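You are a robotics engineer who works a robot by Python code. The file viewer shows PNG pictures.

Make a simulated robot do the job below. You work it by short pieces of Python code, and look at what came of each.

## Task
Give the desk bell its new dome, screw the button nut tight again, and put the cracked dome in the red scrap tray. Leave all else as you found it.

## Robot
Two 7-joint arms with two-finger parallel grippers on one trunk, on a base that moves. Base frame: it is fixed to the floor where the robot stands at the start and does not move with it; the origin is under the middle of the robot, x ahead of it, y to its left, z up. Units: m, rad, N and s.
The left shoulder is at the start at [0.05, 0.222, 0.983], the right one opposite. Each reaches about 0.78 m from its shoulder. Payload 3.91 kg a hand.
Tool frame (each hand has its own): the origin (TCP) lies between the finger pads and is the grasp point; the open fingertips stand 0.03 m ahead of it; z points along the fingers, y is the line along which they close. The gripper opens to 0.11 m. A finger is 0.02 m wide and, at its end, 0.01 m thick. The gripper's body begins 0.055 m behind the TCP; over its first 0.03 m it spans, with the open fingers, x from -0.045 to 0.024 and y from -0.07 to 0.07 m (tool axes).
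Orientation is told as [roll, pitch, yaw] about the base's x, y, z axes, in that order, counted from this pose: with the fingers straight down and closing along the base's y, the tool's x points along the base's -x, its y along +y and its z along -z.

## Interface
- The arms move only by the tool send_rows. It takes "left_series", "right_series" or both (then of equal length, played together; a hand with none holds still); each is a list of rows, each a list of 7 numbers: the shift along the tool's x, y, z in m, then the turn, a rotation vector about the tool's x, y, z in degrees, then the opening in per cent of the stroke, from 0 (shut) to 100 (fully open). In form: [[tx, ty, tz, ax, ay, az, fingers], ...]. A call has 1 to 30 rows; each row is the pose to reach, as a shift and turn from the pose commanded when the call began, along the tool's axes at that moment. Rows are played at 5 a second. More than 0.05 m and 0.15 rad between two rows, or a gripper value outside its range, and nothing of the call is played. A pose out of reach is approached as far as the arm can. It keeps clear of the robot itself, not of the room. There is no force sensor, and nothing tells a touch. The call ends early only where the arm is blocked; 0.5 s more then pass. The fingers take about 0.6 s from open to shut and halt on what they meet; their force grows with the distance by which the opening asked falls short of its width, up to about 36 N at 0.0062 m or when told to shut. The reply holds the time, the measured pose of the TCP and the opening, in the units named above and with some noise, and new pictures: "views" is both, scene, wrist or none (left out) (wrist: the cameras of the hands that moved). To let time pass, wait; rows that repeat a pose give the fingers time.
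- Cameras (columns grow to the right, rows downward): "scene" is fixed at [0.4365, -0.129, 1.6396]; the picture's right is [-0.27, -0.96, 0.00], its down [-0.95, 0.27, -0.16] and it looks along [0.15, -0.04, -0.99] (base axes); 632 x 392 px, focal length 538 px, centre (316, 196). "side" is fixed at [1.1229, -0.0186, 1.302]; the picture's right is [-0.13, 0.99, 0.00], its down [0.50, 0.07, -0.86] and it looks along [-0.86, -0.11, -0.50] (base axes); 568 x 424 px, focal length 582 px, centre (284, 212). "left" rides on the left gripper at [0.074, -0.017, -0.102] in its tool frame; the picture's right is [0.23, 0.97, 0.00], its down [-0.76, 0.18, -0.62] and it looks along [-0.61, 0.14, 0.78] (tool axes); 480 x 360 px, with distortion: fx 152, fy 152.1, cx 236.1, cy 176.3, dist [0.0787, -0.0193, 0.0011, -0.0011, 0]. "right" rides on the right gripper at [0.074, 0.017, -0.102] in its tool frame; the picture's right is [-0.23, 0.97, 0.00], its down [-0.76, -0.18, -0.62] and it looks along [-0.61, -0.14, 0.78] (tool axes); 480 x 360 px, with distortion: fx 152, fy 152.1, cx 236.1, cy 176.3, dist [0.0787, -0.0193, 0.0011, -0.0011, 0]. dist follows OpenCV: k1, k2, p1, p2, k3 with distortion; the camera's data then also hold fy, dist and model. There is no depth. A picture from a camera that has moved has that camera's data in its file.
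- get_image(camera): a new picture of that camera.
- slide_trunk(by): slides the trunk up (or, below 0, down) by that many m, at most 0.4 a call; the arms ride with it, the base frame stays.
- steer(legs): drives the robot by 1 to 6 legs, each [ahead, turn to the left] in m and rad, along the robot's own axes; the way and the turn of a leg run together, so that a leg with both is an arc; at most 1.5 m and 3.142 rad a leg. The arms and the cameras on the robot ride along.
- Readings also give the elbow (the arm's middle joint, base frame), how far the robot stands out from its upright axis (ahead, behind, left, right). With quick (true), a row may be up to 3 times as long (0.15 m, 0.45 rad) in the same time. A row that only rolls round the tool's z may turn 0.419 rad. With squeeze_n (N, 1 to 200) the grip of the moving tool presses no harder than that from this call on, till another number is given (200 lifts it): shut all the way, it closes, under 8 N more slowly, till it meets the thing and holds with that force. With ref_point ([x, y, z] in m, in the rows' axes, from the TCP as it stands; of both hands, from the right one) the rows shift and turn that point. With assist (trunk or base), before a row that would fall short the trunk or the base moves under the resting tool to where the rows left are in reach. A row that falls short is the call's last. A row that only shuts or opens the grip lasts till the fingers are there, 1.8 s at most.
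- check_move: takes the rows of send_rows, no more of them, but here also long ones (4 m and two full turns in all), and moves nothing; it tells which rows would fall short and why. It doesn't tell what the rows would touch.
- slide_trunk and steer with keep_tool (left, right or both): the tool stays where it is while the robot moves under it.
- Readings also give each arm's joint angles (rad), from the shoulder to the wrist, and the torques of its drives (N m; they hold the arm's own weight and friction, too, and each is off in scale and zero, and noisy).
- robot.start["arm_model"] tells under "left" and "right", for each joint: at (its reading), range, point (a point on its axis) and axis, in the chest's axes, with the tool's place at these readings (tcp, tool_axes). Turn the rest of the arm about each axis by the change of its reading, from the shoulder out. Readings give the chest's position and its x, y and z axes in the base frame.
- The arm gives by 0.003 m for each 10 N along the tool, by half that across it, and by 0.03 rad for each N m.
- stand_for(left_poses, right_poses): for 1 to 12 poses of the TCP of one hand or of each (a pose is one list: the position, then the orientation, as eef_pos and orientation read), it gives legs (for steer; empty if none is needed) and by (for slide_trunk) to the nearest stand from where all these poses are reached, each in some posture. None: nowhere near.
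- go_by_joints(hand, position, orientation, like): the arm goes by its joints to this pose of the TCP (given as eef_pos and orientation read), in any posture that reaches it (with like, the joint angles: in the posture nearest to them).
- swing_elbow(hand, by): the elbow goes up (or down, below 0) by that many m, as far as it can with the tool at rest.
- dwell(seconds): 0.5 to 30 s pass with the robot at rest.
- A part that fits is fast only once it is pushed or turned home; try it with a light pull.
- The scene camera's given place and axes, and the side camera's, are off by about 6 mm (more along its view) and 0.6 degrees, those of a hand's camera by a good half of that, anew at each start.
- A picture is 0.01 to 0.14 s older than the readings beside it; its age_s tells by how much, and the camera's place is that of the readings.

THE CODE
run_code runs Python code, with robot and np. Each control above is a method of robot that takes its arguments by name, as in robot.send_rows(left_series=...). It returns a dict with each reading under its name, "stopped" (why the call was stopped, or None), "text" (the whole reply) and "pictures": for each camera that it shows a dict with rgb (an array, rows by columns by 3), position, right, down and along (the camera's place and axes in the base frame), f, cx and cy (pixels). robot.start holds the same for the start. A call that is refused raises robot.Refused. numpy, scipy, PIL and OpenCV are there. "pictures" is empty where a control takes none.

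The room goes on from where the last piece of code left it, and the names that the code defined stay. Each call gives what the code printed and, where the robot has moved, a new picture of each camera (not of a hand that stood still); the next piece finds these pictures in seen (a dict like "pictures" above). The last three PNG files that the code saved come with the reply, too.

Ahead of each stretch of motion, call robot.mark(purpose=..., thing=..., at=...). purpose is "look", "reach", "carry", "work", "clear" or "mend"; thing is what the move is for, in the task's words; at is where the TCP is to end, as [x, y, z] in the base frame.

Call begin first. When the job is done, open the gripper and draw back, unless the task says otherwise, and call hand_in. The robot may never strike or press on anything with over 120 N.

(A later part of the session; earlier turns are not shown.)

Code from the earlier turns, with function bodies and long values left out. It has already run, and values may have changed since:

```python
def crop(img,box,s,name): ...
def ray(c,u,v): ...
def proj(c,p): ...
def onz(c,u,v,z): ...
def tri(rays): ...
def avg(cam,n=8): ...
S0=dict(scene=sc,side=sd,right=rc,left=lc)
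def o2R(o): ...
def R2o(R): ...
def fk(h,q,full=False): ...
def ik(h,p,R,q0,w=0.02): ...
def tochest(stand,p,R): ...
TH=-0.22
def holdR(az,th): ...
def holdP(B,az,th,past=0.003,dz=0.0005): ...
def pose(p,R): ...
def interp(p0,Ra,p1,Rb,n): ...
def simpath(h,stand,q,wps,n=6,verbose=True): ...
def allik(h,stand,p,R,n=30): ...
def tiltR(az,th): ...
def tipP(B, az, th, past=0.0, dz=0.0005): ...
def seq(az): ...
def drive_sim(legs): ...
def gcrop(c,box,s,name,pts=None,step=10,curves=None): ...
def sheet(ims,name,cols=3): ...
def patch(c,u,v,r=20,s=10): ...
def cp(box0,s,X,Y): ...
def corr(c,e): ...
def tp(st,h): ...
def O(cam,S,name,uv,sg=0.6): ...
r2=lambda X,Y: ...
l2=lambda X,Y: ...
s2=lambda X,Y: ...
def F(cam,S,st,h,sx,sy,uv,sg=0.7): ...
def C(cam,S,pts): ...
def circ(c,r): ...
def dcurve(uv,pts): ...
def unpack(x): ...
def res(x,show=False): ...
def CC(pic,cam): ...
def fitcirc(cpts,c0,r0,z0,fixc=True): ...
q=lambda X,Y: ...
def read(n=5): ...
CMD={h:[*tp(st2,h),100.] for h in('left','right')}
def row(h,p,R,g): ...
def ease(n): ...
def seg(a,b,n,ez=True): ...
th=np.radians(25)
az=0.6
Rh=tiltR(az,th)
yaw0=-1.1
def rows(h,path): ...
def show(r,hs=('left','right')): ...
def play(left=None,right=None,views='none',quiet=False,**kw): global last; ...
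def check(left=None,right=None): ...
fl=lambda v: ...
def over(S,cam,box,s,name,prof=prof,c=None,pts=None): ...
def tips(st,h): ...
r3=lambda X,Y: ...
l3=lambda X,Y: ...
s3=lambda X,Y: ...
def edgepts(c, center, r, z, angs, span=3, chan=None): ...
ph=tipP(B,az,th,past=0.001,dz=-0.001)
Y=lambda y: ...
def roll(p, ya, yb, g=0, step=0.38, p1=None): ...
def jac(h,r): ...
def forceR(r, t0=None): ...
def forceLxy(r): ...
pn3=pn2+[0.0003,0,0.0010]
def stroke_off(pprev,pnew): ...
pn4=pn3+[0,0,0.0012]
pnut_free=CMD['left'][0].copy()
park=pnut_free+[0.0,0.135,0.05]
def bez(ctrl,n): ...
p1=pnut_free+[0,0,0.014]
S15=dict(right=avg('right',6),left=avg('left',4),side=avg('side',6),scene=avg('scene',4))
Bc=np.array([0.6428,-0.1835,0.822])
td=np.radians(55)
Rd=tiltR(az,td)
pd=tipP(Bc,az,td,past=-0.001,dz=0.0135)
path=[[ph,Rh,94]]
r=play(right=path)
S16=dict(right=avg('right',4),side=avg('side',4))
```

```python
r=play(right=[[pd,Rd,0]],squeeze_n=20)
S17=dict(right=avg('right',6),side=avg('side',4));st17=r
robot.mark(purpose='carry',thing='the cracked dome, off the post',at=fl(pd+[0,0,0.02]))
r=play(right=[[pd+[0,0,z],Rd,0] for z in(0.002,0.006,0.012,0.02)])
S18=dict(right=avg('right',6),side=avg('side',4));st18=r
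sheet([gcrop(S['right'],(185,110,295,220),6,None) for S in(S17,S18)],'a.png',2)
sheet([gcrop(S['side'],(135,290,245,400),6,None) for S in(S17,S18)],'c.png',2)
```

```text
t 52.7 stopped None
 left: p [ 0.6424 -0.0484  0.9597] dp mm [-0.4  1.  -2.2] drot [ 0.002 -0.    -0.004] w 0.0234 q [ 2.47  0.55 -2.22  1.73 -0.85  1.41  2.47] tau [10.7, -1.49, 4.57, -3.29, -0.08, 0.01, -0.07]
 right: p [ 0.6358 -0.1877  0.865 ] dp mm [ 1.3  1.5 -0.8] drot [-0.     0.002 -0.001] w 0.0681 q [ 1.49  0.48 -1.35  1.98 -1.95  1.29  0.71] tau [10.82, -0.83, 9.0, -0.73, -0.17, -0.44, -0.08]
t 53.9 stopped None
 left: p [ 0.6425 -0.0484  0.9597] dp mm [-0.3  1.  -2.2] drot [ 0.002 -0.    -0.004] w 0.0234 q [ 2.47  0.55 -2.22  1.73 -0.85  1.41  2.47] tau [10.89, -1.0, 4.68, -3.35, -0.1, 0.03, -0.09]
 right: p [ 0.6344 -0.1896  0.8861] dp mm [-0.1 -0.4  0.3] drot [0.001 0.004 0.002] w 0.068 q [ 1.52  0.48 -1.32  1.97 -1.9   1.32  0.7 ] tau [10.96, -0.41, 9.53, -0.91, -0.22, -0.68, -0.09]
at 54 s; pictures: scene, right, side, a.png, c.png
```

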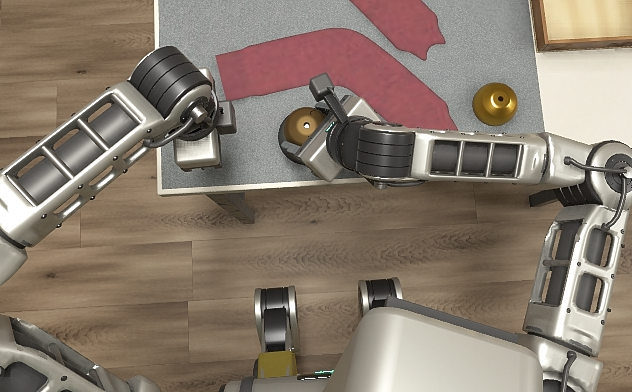

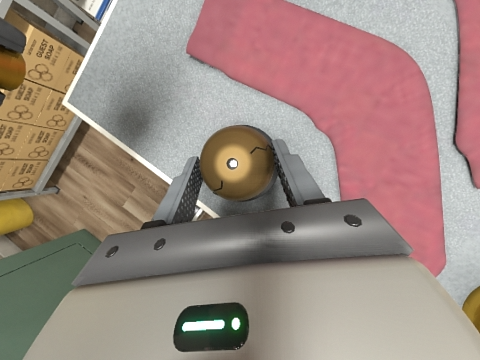

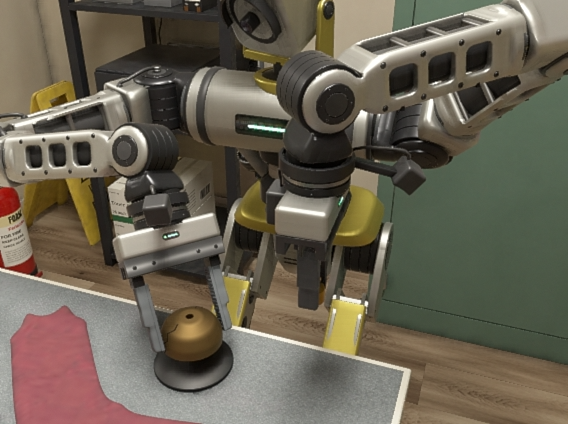

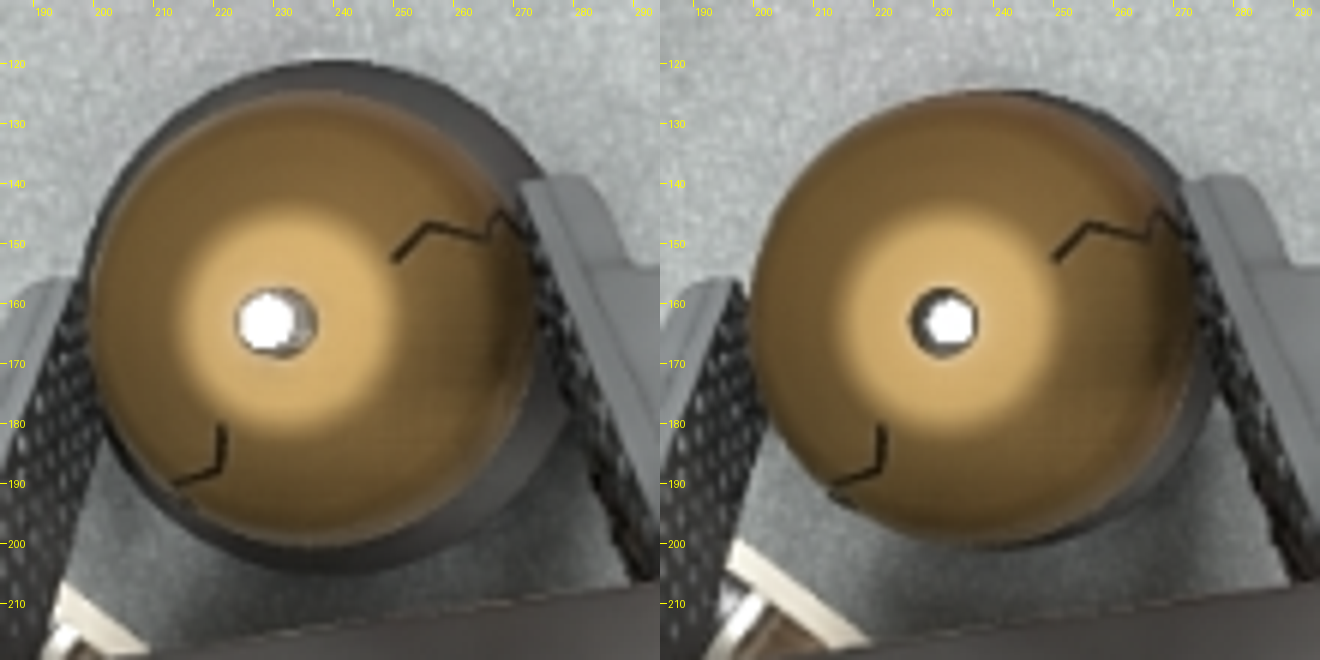

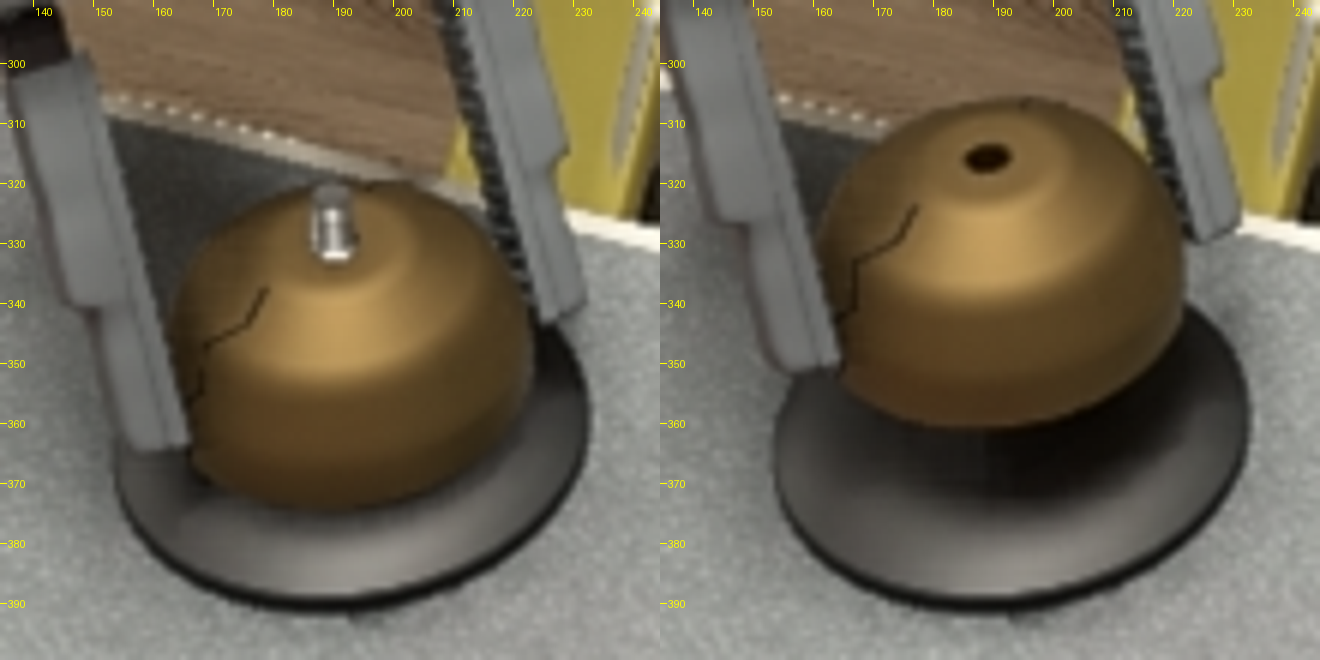

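```python
rc0=CC(S0['right'],'right');q9=lambda X,Y:cp((0,160),9,X,Y)
bot=np.array([onz(rc0,*q9(*p),0.82) for p in[(175,245),(535,240),(790,495),(468,512)]]);print(bot,bot.mean(0))
for z in(0.845,0.85,0.855):
    top=np.array([onz(rc0,*q9(*p),z) for p in[(68,313),(465,305),(728,572),(400,575)]]);print(z,top[:,:2].ravel(),top.mean(0))
T=np.array([*bot.mean(0)[:2],0.82])
azT=-0.75
def tipframe(c,a,dz): return [tipP(np.array([c[0],c[1],0.822]),a,td,past=-0.001,dz=dz),tiltR(a,td)]
robot.mark(purpose='carry',thing='the cracked dome to the red scrap tray',at=fl(tipframe(T,azT,0.003)[0]))
path=[[pd+[0,0,z],Rd,0] for z in(0.032,0.05,0.068)]
n=19;c0=np.array([*Bc[:2],0.0815]);cT=np.array([*T[:2],0.062])
cs=bez([c0,c0+[0,-0.0,0.03],[0.60,-0.5,0.10],cT+[0,0.02,0.04],cT],n)
for c,s in zip(cs,ease(n)): path.append([*tipframe(c,az+(azT-az)*s,c[2]),0])
P_=np.array([p[0] for p in path]);print(np.linalg.norm(np.diff(P_,axis=0),axis=1).max(),cs[:4])
if check(right=path): r=play(right=path)
S19=dict(right=avg('right',4),side=avg('side',6),scene=avg('scene',6));st19=r
gcrop(S19['right'],(120,40,380,260),5,'a.png',step=20);gcrop(S19['side'],(135,300,245,400),9,'c.png');
```

```text
[[ 0.4572 -0.868   0.82  ]
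 [ 0.4791 -0.769   0.82  ]
 [ 0.5987 -0.7947  0.82  ]
 [ 0.5798 -0.9029  0.82  ]] [ 0.5287 -0.8337  0.82  ]
0.845 [ 0.4589 -0.875   0.4816 -0.7685  0.6061 -0.8032  0.5807 -0.9031] [ 0.5318 -0.8375  0.845 ]
0.85 [ 0.4563 -0.8645  0.4786 -0.7598  0.601  -0.7939  0.576  -0.8921] [ 0.528  -0.8276  0.85  ]
0.855 [ 0.4537 -0.854   0.4757 -0.751   0.596  -0.7846  0.5714 -0.8812] [ 0.5242 -0.8177  0.855 ]
0.037864214755201325 [[ 0.6411 -0.1954  0.0897]
 [ 0.6367 -0.2254  0.095 ]
 [ 0.631  -0.2633  0.098 ]
 [ 0.625  -0.3013  0.0996]]
every row is in reach
t 58.8 stopped None
 left: p [ 0.6424 -0.0485  0.9596] dp mm [-0.4  0.9 -2.3] drot [ 0.002 -0.    -0.004] w 0.0234 q [ 2.47  0.55 -2.22  1.73 -0.85  1.41  2.47] tau [11.09, -0.68, 4.77, -3.45, -0.08, 0.04, -0.08]
 right: p [ 0.522  -0.8272  0.9143] dp mm [ 0.6 -0.4 -0. ] drot [0.006 0.002 0.002] w 0.068 q [ 1.42  1.49 -1.11  1.36 -1.88  1.31  0.4 ] tau [6.58, 1.25, 8.9, 0.51, -0.19, -0.91, -0.02]
at 59 s; pictures: scene, right, side, a.png, c.png
```

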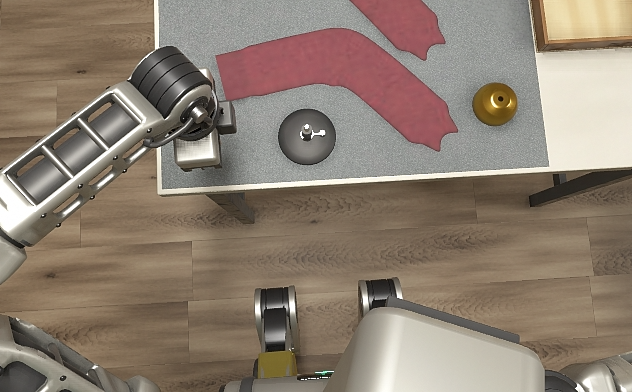

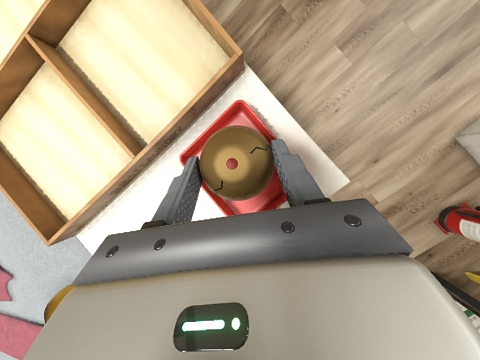

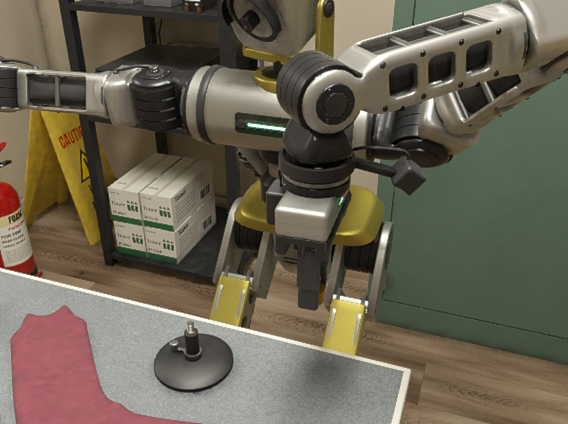

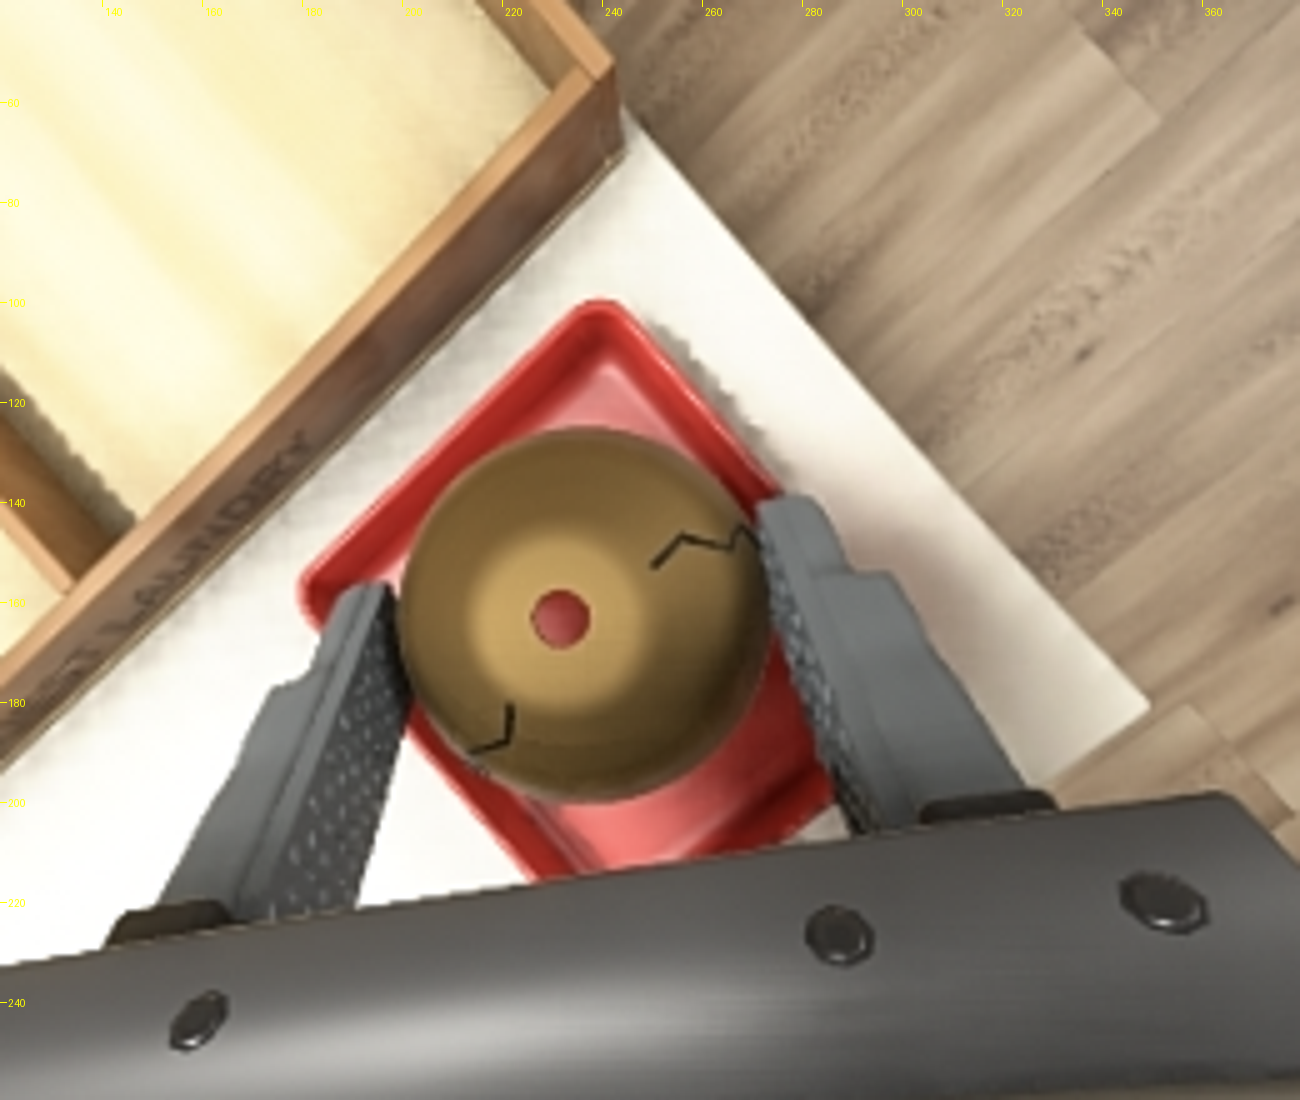

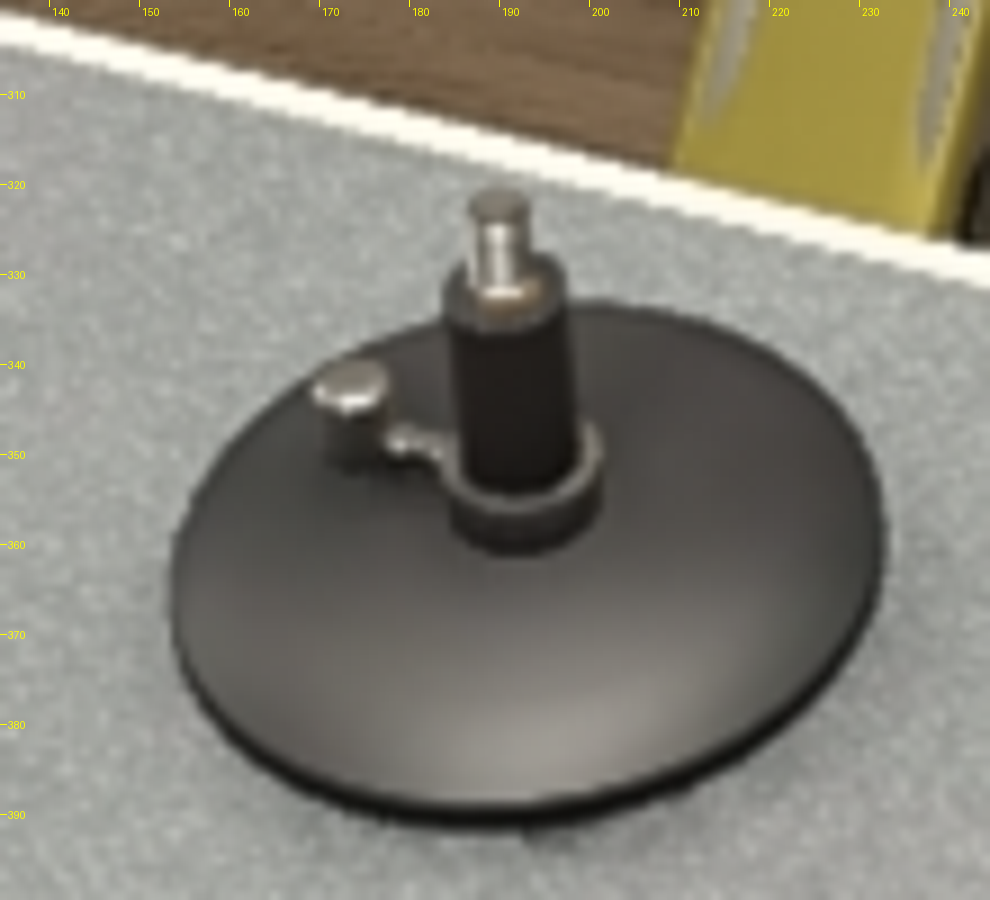

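```python
rc1=CC(S19['right'],'right');q5=lambda X,Y:cp((120,40),5,X,Y)
for a,b in [((400,575),(602,300)),((728,572),(300,590)),((468,512),(607,362))]:
    print(tri([ray(rc0,*q9(*a)),ray(rc1,*q5(*b))]))
zt=0.848
e1=[onz(rc1,*q5(*p),zt) for p in[(318,562),(570,316)]]
e2=[onz(rc1,*q5(*p),zt) for p in[(632,315),(775,487)]]
e3=[onz(rc1,*q5(*p),zt) for p in[(410,735),(535,878)]]
e4=[onz(rc1,*q5(*p),zt) for p in[(785,840),(833,805)]]
nrm=np.array([np.cos(TH),np.sin(TH),0]);lat=np.array([-np.sin(TH),np.cos(TH),0])
for e in(e1,e2,e3,e4): print([(round(p@nrm,4),round(p@lat,4)) for p in e])
print('floor corner',onz(rc1,*q5(607,362),0.823)@nrm,onz(rc1,*q5(607,362),0.823)@lat,'T',T@nrm,T@lat)
print('floor edge',[(onz(rc1,*q5(*p),0.823)@nrm,onz(rc1,*q5(*p),0.823)@lat) for p in[(530,810),(590,870),(720,835),(815,765)]])
```

```text
(array([ 0.5751, -0.8927,  0.8496]), [np.float64(0.0011249558669194876), np.float64(0.0011249558669199269)])
(array([ 0.5986, -0.7927,  0.8501]), [np.float64(0.0018045838879310252), np.float64(0.0018045838879307042)])
(array([ 0.5718, -0.8867,  0.8279]), [np.float64(0.0010591572205039816), np.float64(0.0010591572205041618)])
[(np.float64(0.7582), np.float64(-0.6517)), (np.float64(0.7582), np.float64(-0.7386))]
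[(np.float64(0.7481), np.float64(-0.7494)), (np.float64(0.6954), np.float64(-0.7485))]
[(np.float64(0.7094), np.float64(-0.6401)), (np.float64(0.6605), np.float64(-0.6408))]
[(np.float64(0.6289), np.float64(-0.6957)), (np.float64(0.6285), np.float64(-0.71))]
floor corner 0.7521355283619435 -0.741766482272656 T 0.6978761238202473 -0.6982031734997836
floor edge [(np.float64(0.6731873342665469), np.float64(-0.6434259081931348)), (np.float64(0.6489305300874622), np.float64(-0.6454937779863219)), (np.float64(0.6335251155477069), np.float64(-0.6807781950318185)), (np.float64(0.63234629684536), np.float64(-0.7132774381994633))]
at 59 s; pictures: none, as the robot has not moved
```

```python
def clear(a,dn,dl):
    d=np.array([np.cos(a-TH),np.sin(a-TH)]);y=np.array([d[1],-d[0]]);m=1
    for al,la,h in[(-0.001,0.048,0),(0.016,0.048,0.012),(0.004,0.053,0.028),(-0.02,0.053,0.028)]:
        for s in(1,-1):
            p=al*d+s*la*y+[dn,dl];k=h/0.028*0.002
            m=min(m,0.0595+k-abs(p[0]),0.0485+k-abs(p[1]))
    return m
for a in(-0.75,-0.9,-1.0,-1.1,-1.2,-1.4):
    best=max((clear(a,dn,dl),dn,dl) for dn in np.arange(-.01,.0101,.001) for dl in np.arange(-.01,.0101,.001));print(a,np.round(best,4),round(clear(a,0,0),4))
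```

```text
-0.75 [-0.0031  0.01   -0.003 ] -0.0053
-0.9 [-0.001  0.01  -0.003] -0.0033
-1.0 [ 0.001  0.01  -0.003] -0.0012
-1.1 [ 0.0034  0.009  -0.003 ] 0.0013
-1.2 [ 0.0064  0.005  -0.002 ] 0.0044
-1.4 [0.0069 0.003  0.004 ] 0.0049
at 59 s; pictures: none, as the robot has not moved
```

```python
T2=nrm*(0.693+0.004)+lat*(-0.6945);azT2=-1.25
pT,RT=tipframe(T2,azT2,0.0018)
robot.mark(purpose='carry',thing='the cracked dome into the red scrap tray',at=fl(pT))
path=[]
for s,z in zip([0.15,0.42,0.7,0.92,1,1,1,1],[0.059,0.053,0.045,0.035,0.023,0.012,0.005,0.0018]):
    path.append([*tipframe(T*(1-s)+T2*s,azT+(azT2-azT)*s,z),0])
if check(right=path): r=play(right=path)
S20=dict(right=avg('right',3));gcrop(S20['right'],(120,40,380,260),4,'a.png',step=20);
```

```text
every row is in reach
t 60.7 stopped None
 left: p [ 0.6425 -0.0485  0.9597] dp mm [-0.3  0.9 -2.2] drot [ 0.002 -0.    -0.004] w 0.0234 q [ 2.47  0.55 -2.22  1.73 -0.85  1.41  2.47] tau [11.0, -0.9, 4.64, -3.28, -0.12, 0.01, -0.09]
 right: p [ 0.5256 -0.8195  0.8557] dp mm [0.1 0.9 1.6] drot [-0.    -0.003  0.003] w 0.068 q [ 1.4   1.41 -1.28  1.42 -2.15  1.38  1.08] tau [7.3, 1.65, 8.76, 0.01, -0.34, -0.37, -0.03]
at 61 s; pictures: scene, right, side, a.png
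```

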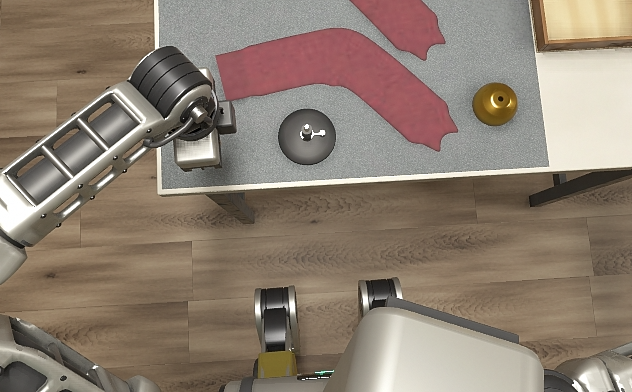

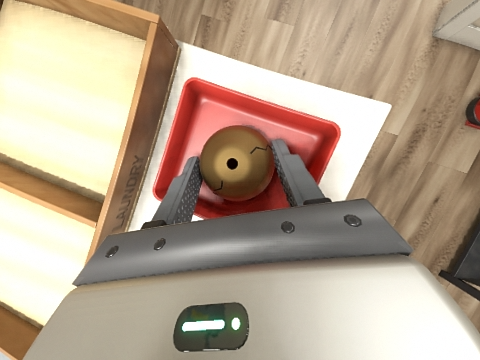

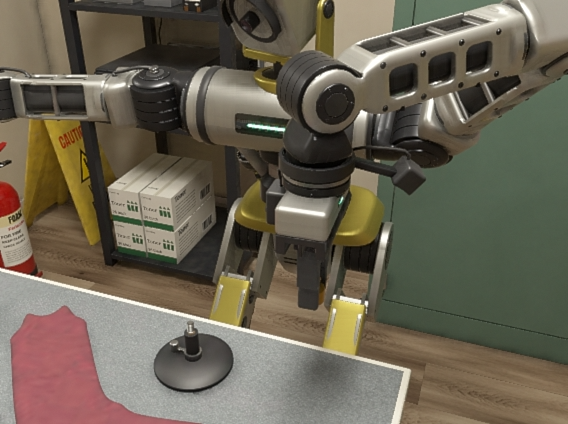

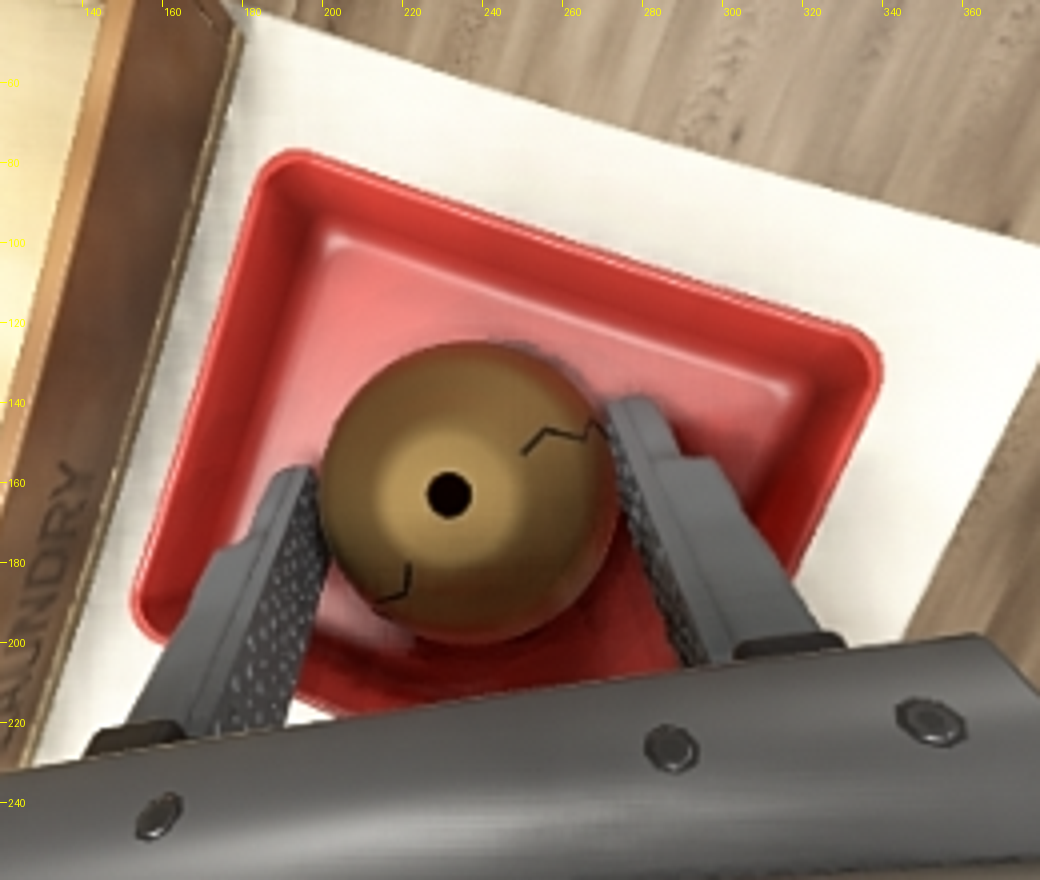

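```python
scc=CC(S19['scene'],'scene')
N=onz(scc,*cp((460,70),12,488,346),0.858);print(N);N[2]=0.822
robot.mark(purpose='clear',thing='the cracked dome in the red scrap tray',at=fl(pT+[0,0,0.045]))
r=play(right=[[pT-[0,0,0.0008],RT,0],[pT-[0,0,0.0008],RT,68],[pT-[0,0,0.0008],RT,68]]+[[pT+[0,0,z],RT,68] for z in(0.006,0.022,0.045)],quiet=True)
S21=dict(right=avg('right',2))
azN=0.0
robot.mark(purpose='reach',thing='the new dome',at=fl(tipframe(N,azN,0.001)[0]))
n=14;c0=np.array([*T2[:2],0.047]);cN=np.array([*N[:2],0.028])
cs=bez([c0,c0+[0,0.01,0.04],[0.56,-0.62,0.085],cN+[-0.01,-0.01,0.07],cN],n)
path=[[*tipframe(c,azT2+(azN-azT2)*s,c[2]),68+14*min(1,2*s)] for c,s in zip(cs,ease(n))]
print(cs.round(3))
if check(right=path): r=play(right=path)
S22=dict(right=avg('right',4));st22=r
gcrop(S21['right'],(120,40,380,260),3,'a.png',step=20);
over(S22,'right',(160,90,320,230),6,'b.png',prof=[(0.034,0.822),(0.034,0.836),(0.0045,0.858)],c=N);
```

```text
[ 0.6099 -0.4833  0.858 ]
[[ 0.529 -0.822  0.057]
 [ 0.533 -0.8    0.067]
 [ 0.538 -0.77   0.073]
 [ 0.543 -0.74   0.077]
 [ 0.549 -0.709  0.08 ]
 [ 0.556 -0.679  0.082]
 [ 0.562 -0.648  0.083]
 [ 0.569 -0.618  0.083]
 [ 0.576 -0.588  0.081]
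 [ 0.584 -0.558  0.078]
 [ 0.593 -0.528  0.071]
 [ 0.601 -0.502  0.058]
 [ 0.608 -0.487  0.04 ]
 [ 0.61  -0.483  0.028]]
every row is in reach
t 65.7 stopped None
 left: p [ 0.6425 -0.0484  0.9598] dp mm [-0.3  1.  -2.1] drot [ 0.002 -0.    -0.004] w 0.0234 q [ 2.47  0.55 -2.22  1.73 -0.85  1.41  2.48] tau [10.88, -0.96, 4.65, -3.27, -0.09, 0.0, -0.09]
 right: p [ 0.6004 -0.4834  0.8795] dp mm [ 0.5 -0.1 -0.8] drot [ 0.002 -0.     0.   ] w 0.0899 q [ 1.42  1.27 -1.22  2.12 -1.87  1.28  0.67] tau [7.64, 0.4, 8.78, -0.9, -0.15, -0.5, -0.02]
at 66 s; pictures: scene, right, side, a.png, b.png
```

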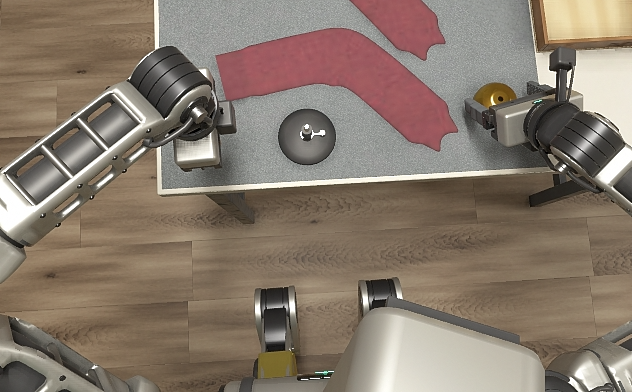

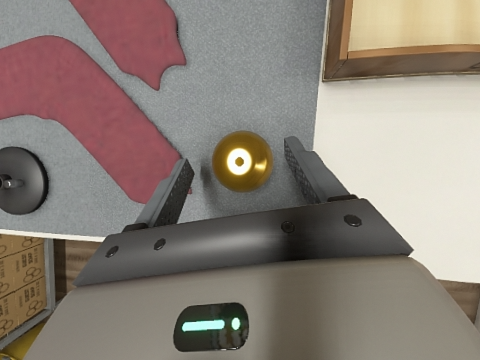

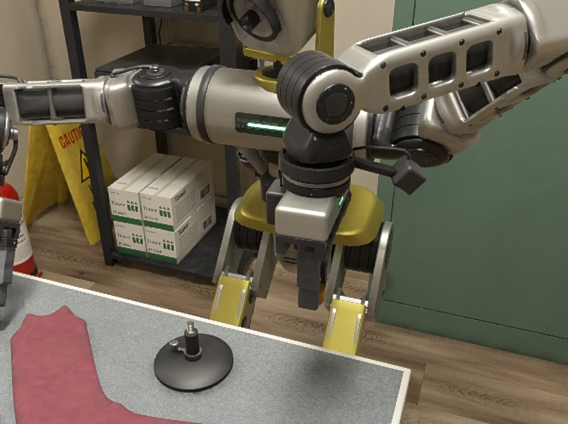

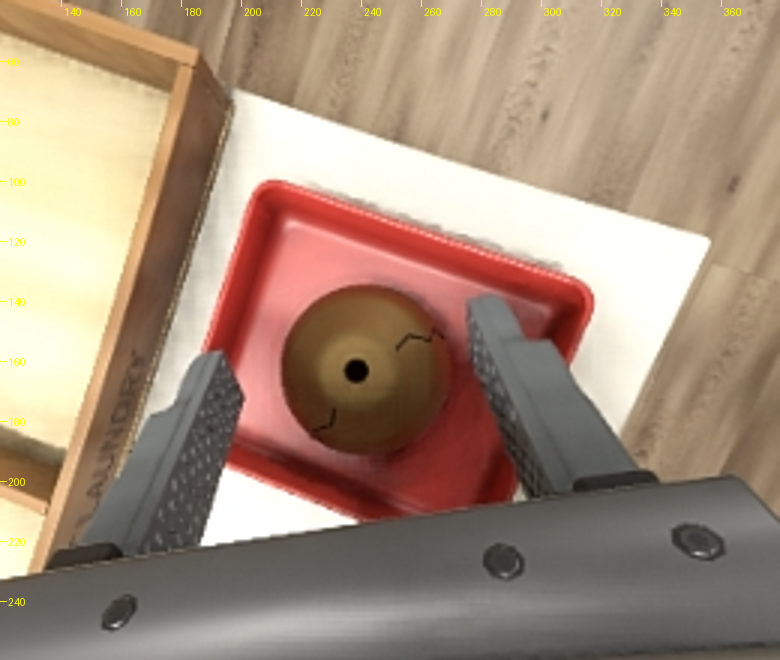

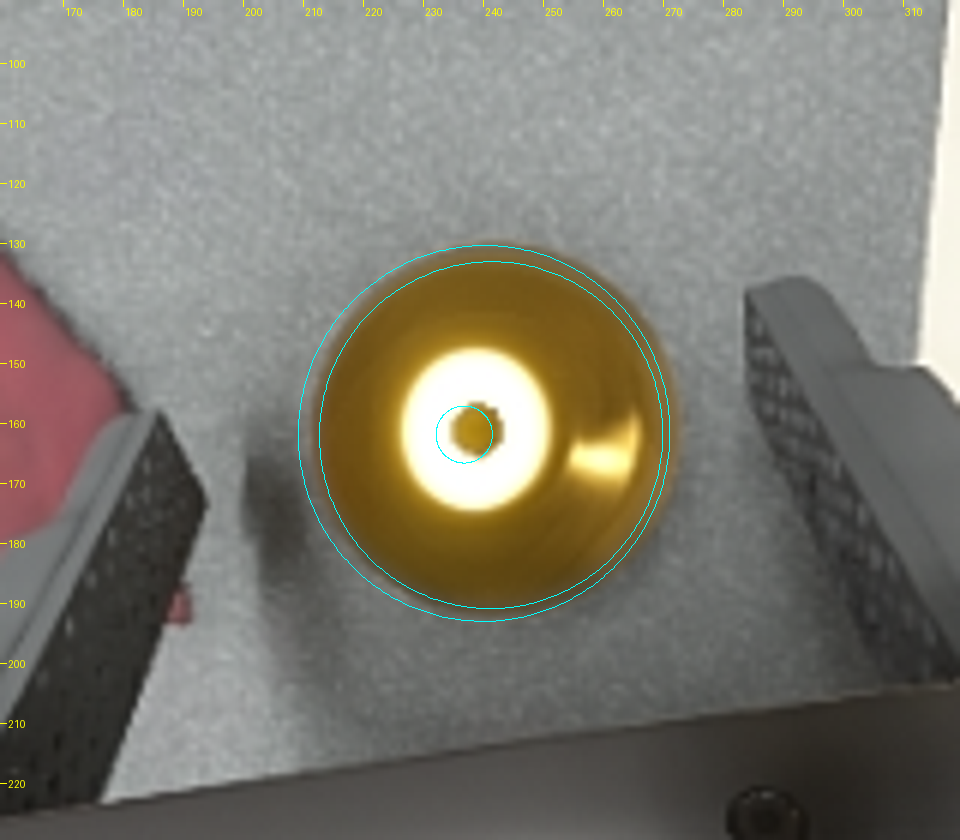

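```python
hole_old=(231.6,163.1)
c17=CC(S17['right'],'right');h_old=onz(c17,*hole_old,0.871);p17,R17=tp(st17,'right')
print('old hole',h_old,'in tool',R17.T@(h_old-p17),'world off',h_old-p17)
c22=CC(S22['right'],'right');h_new=onz(c22,239.0,161.0,0.858);print(h_new)
RN=tiltR(azN,td)
pN=h_new-RN@(R17.T@(h_old-p17));print(pN,tipframe(h_new,azN,0.0005)[0])
pN=pN-np.array([0.0005,-0.0001,0]);pN[2]=tipframe(h_new,azN,0.0008)[0][2]
path=seg(CMD['right'],[pN,RN,74],5)
r=play(right=path)
r=play(right=[[pN,RN,0]],squeeze_n=24)
S23=dict(right=avg('right',4));st23=r
sheet([gcrop(S['right'],(185,110,295,220),6,None) for S in(S17,S23)],'a.png',2)
```

```text
old hole [ 0.6435 -0.1828  0.871 ] in tool [0.011  0.0003 0.0003] world off [0.0077 0.0049 0.006 ]
[ 0.6104 -0.4855  0.858 ]
[ 0.6012 -0.4852  0.852 ] [ 0.6003 -0.4855  0.8528]
t 67.0 stopped None
 left: p [ 0.6424 -0.0484  0.9598] dp mm [-0.4  1.  -2.1] drot [ 0.002 -0.    -0.004] w 0.0234 q [ 2.47  0.55 -2.22  1.73 -0.85  1.41  2.48] tau [10.99, -1.14, 4.71, -3.25, -0.11, 0.01, -0.06]
 right: p [ 0.6007 -0.4843  0.8526] dp mm [-0.   0.8 -0.5] drot [ 0.001 -0.    -0.   ] w 0.0814 q [ 1.36  1.28 -1.25  2.13 -1.93  1.22  0.68] tau [7.4, 0.86, 8.75, -0.35, -0.25, -0.64, -0.02]
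t 68.0 stopped None
 left: p [ 0.6425 -0.0484  0.9597] dp mm [-0.3  1.  -2.2] drot [ 0.002 -0.    -0.004] w 0.0234 q [ 2.47  0.55 -2.22  1.73 -0.85  1.41  2.48] tau [10.94, -1.06, 4.6, -3.33, -0.1, 0.01, -0.09]
 right: p [ 0.6006 -0.4843  0.8526] dp mm [-0.1  0.8 -0.5] drot [ 0.002 -0.     0.   ] w 0.0688 q [ 1.36  1.28 -1.25  2.13 -1.93  1.22  0.68] tau [7.36, 1.02, 8.6, -0.5, -0.17, -0.66, -0.08]
at 68 s; pictures: scene, right, side, a.png
```

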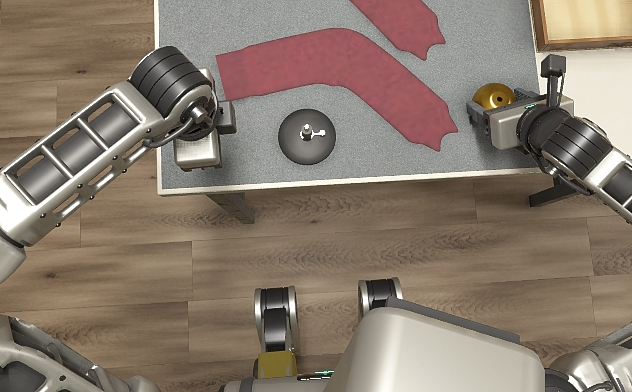

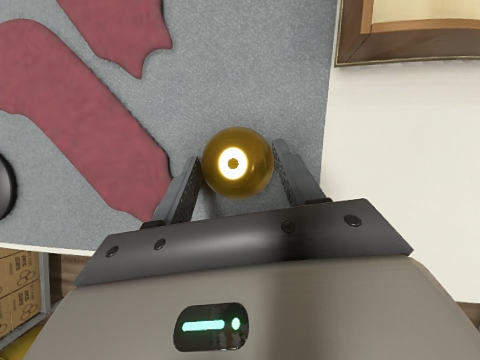

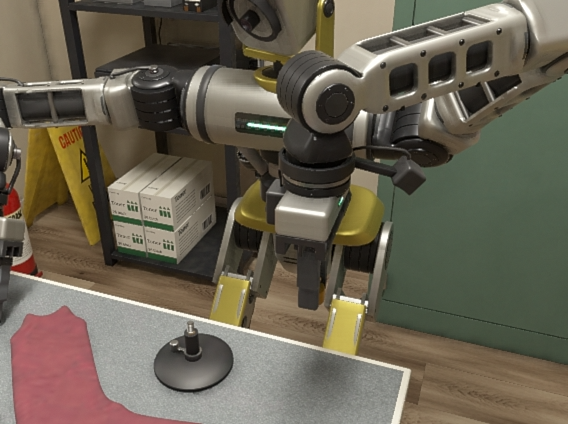

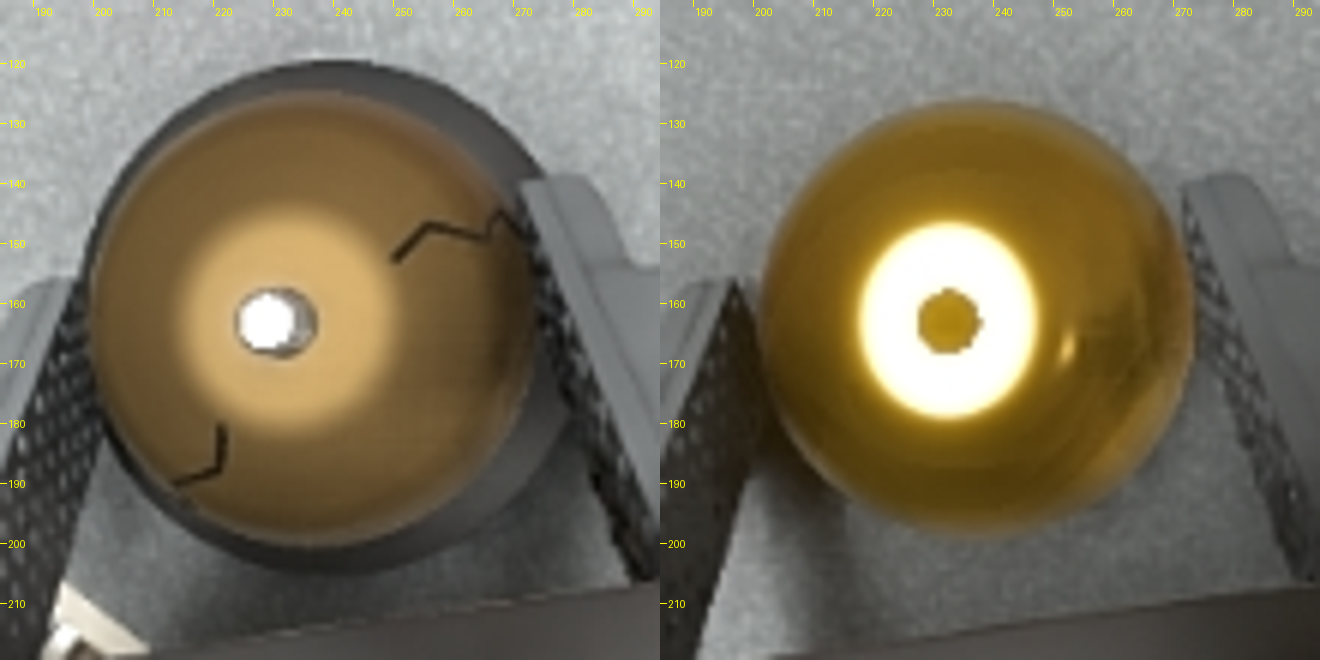

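```python
a=over(S17,'right',(185,110,295,220),6,None,prof=[(0.0342,0.835),(0.0342,0.849),(0.0045,0.871)],c=h_old)
c23=CC(S23['right'],'right');h23=onz(c23,232.6,162.9,0.858);print(h23)
b=over(S23,'right',(185,110,295,220),6,None,prof=[(0.0342,0.822),(0.0342,0.836),(0.0045,0.858)],c=h23)
c=over(S22,'right',(185,110,295,220),6,None,prof=[(0.0342,0.822),(0.0342,0.836),(0.0045,0.858)],c=h_new)
d=over(S18,'side',(135,290,245,400),6,None,prof=[(0.0342,0.856),(0.0342,0.870),(0.0045,0.892)],c=Bc)
sheet([a,b,c,d],'a.png',2)
print(c17['position'],c23['position'],c22['position'])
sheet([gcrop(S['scene'],(460,70,530,140),9,None) for S in(S19,dict(scene=avg('scene',3)))],'b.png',2)
```

```text
[ 0.61   -0.4845  0.858 ]
[ 0.6497 -0.2005  0.9875] [ 0.605  -0.5018  0.9753] [ 0.6036 -0.5006  1.0024]
at 68 s; pictures: a.png, b.png
```

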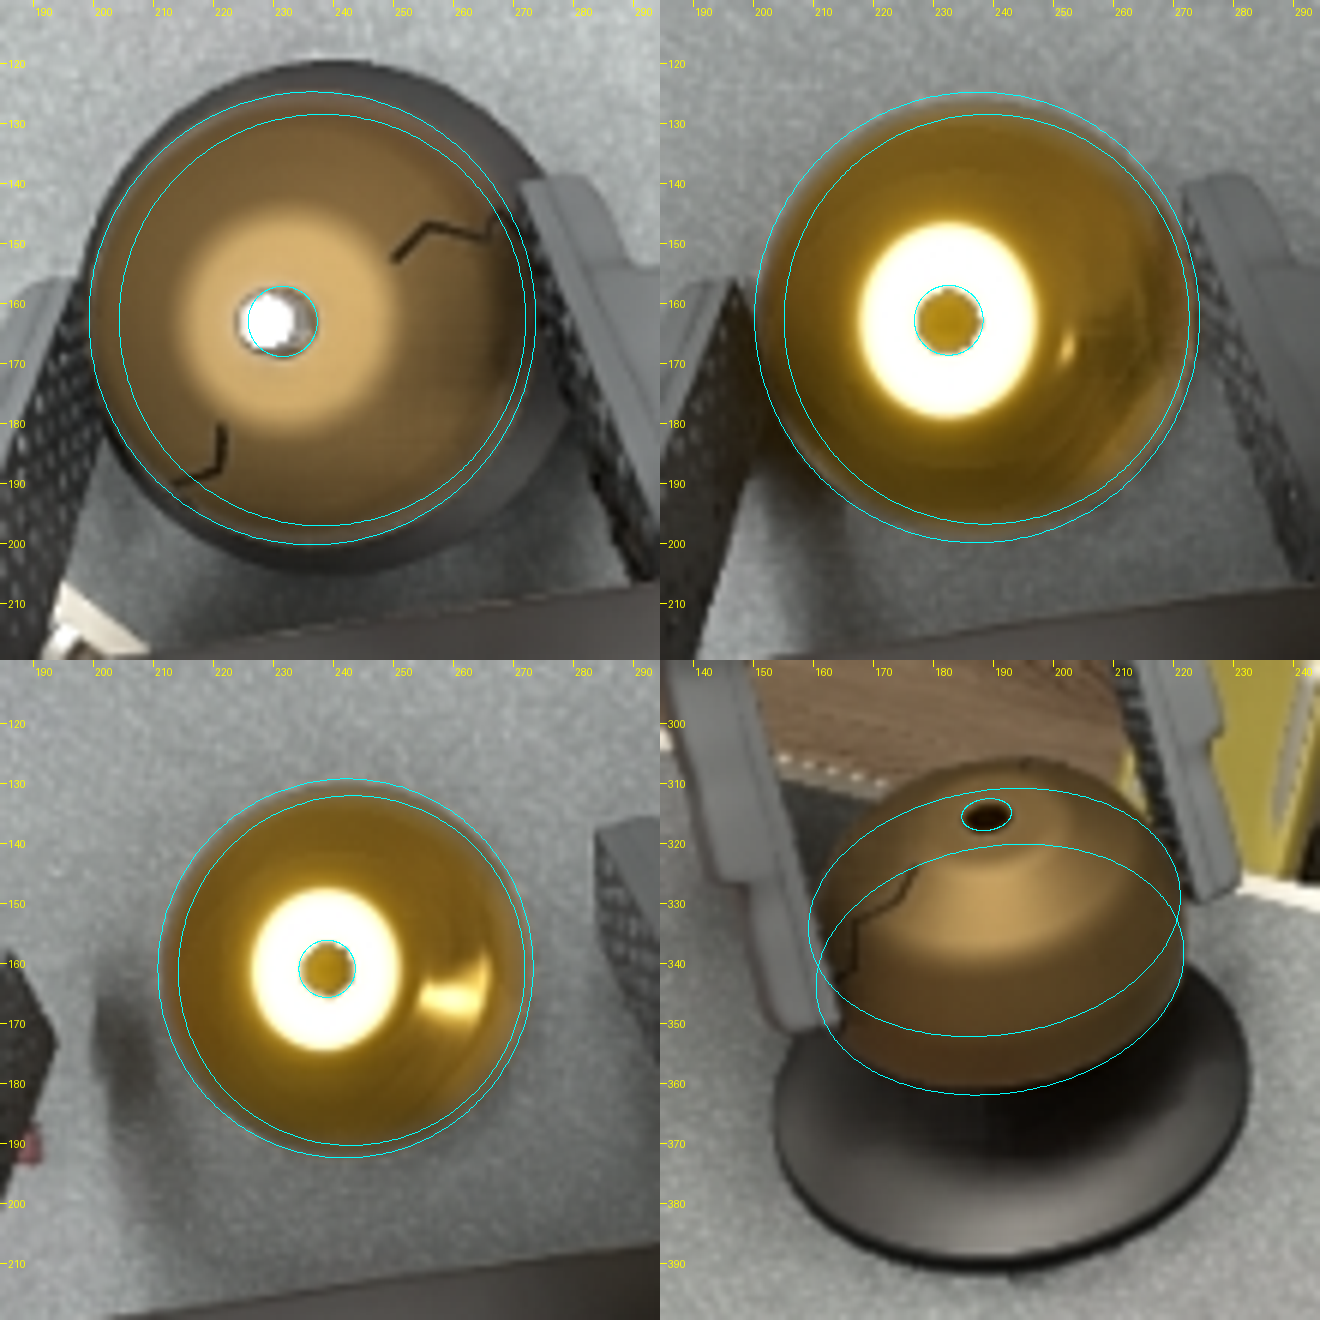

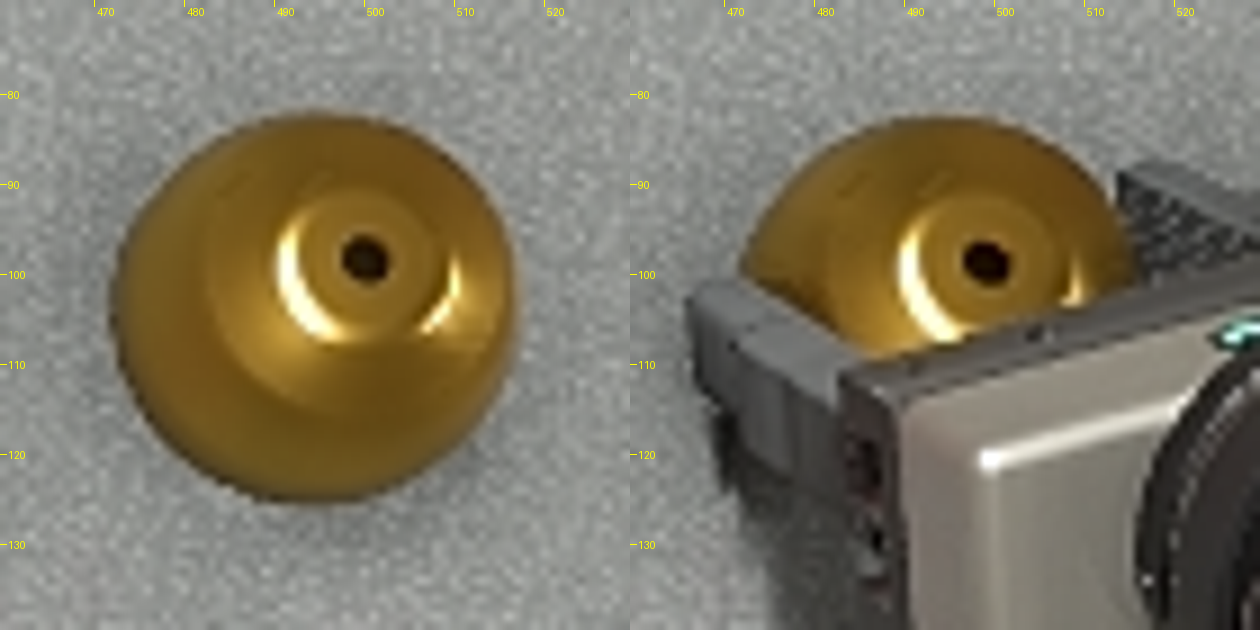

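```python
robot.mark(purpose='carry',thing='the new dome onto the post of the bell',at=fl(pd))
cN0=pN-tipP(np.zeros(3),azN,td,past=-0.001,dz=0);cN0[2]-=0.822;print(cN0)
n=15;cB=np.array([*Bc[:2],0.074])
cs=bez([cN0,cN0+[0,0,0.07],[0.62,-0.40,0.10],cB+[-0.004,-0.03,0.03],cB],n)
path=[[*tipframe(c,azN+(az-azN)*s,c[2]),0] for c,s in zip(cs,ease(n))]
path+=[[pd+[0,0,z],Rd,0] for z in(0.048,0.036,0.027,0.023)]
print(cs.round(3))
if check(right=path): r=play(right=path)
S24=dict(right=avg('right',6),side=avg('side',6));st24=r
sheet([gcrop(S['right'],(205,135,260,190),11,None) for S in(S18,S24)],'a.png',2)
sheet([gcrop(S['side'],(135,290,245,400),6,None) for S in(S18,S24)],'c.png',2)
```

```text
[ 0.6107 -0.4851  0.0008]
[[ 0.611 -0.484  0.011]
 [ 0.612 -0.478  0.031]
 [ 0.613 -0.461  0.05 ]
 [ 0.616 -0.44   0.064]
 [ 0.618 -0.416  0.074]
 [ 0.621 -0.391  0.081]
 [ 0.623 -0.366  0.086]
 [ 0.626 -0.34   0.089]
 [ 0.629 -0.314  0.092]
 [ 0.631 -0.289  0.092]
 [ 0.634 -0.263  0.092]
 [ 0.637 -0.237  0.09 ]
 [ 0.64  -0.212  0.086]
 [ 0.642 -0.192  0.08 ]
 [ 0.643 -0.184  0.074]]
every row is in reach
t 72.1 stopped None
 left: p [ 0.6425 -0.0484  0.9597] dp mm [-0.3  1.  -2.2] drot [ 0.002 -0.    -0.004] w 0.0234 q [ 2.46  0.55 -2.22  1.73 -0.86  1.41  2.48] tau [10.95, -0.99, 4.58, -3.3, -0.11, 0.0, -0.08]
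 right: p [ 0.6352 -0.1896  0.8893] dp mm [ 0.7 -0.4  0.5] drot [ 0.001  0.002 -0.003] w 0.0688 q [ 1.52  0.48 -1.32  1.97 -1.91  1.32  0.7 ] tau [10.39, -0.24, 9.12, -0.48, -0.33, -0.77, -0.04]
at 72 s; pictures: scene, right, side, a.png, c.png
```

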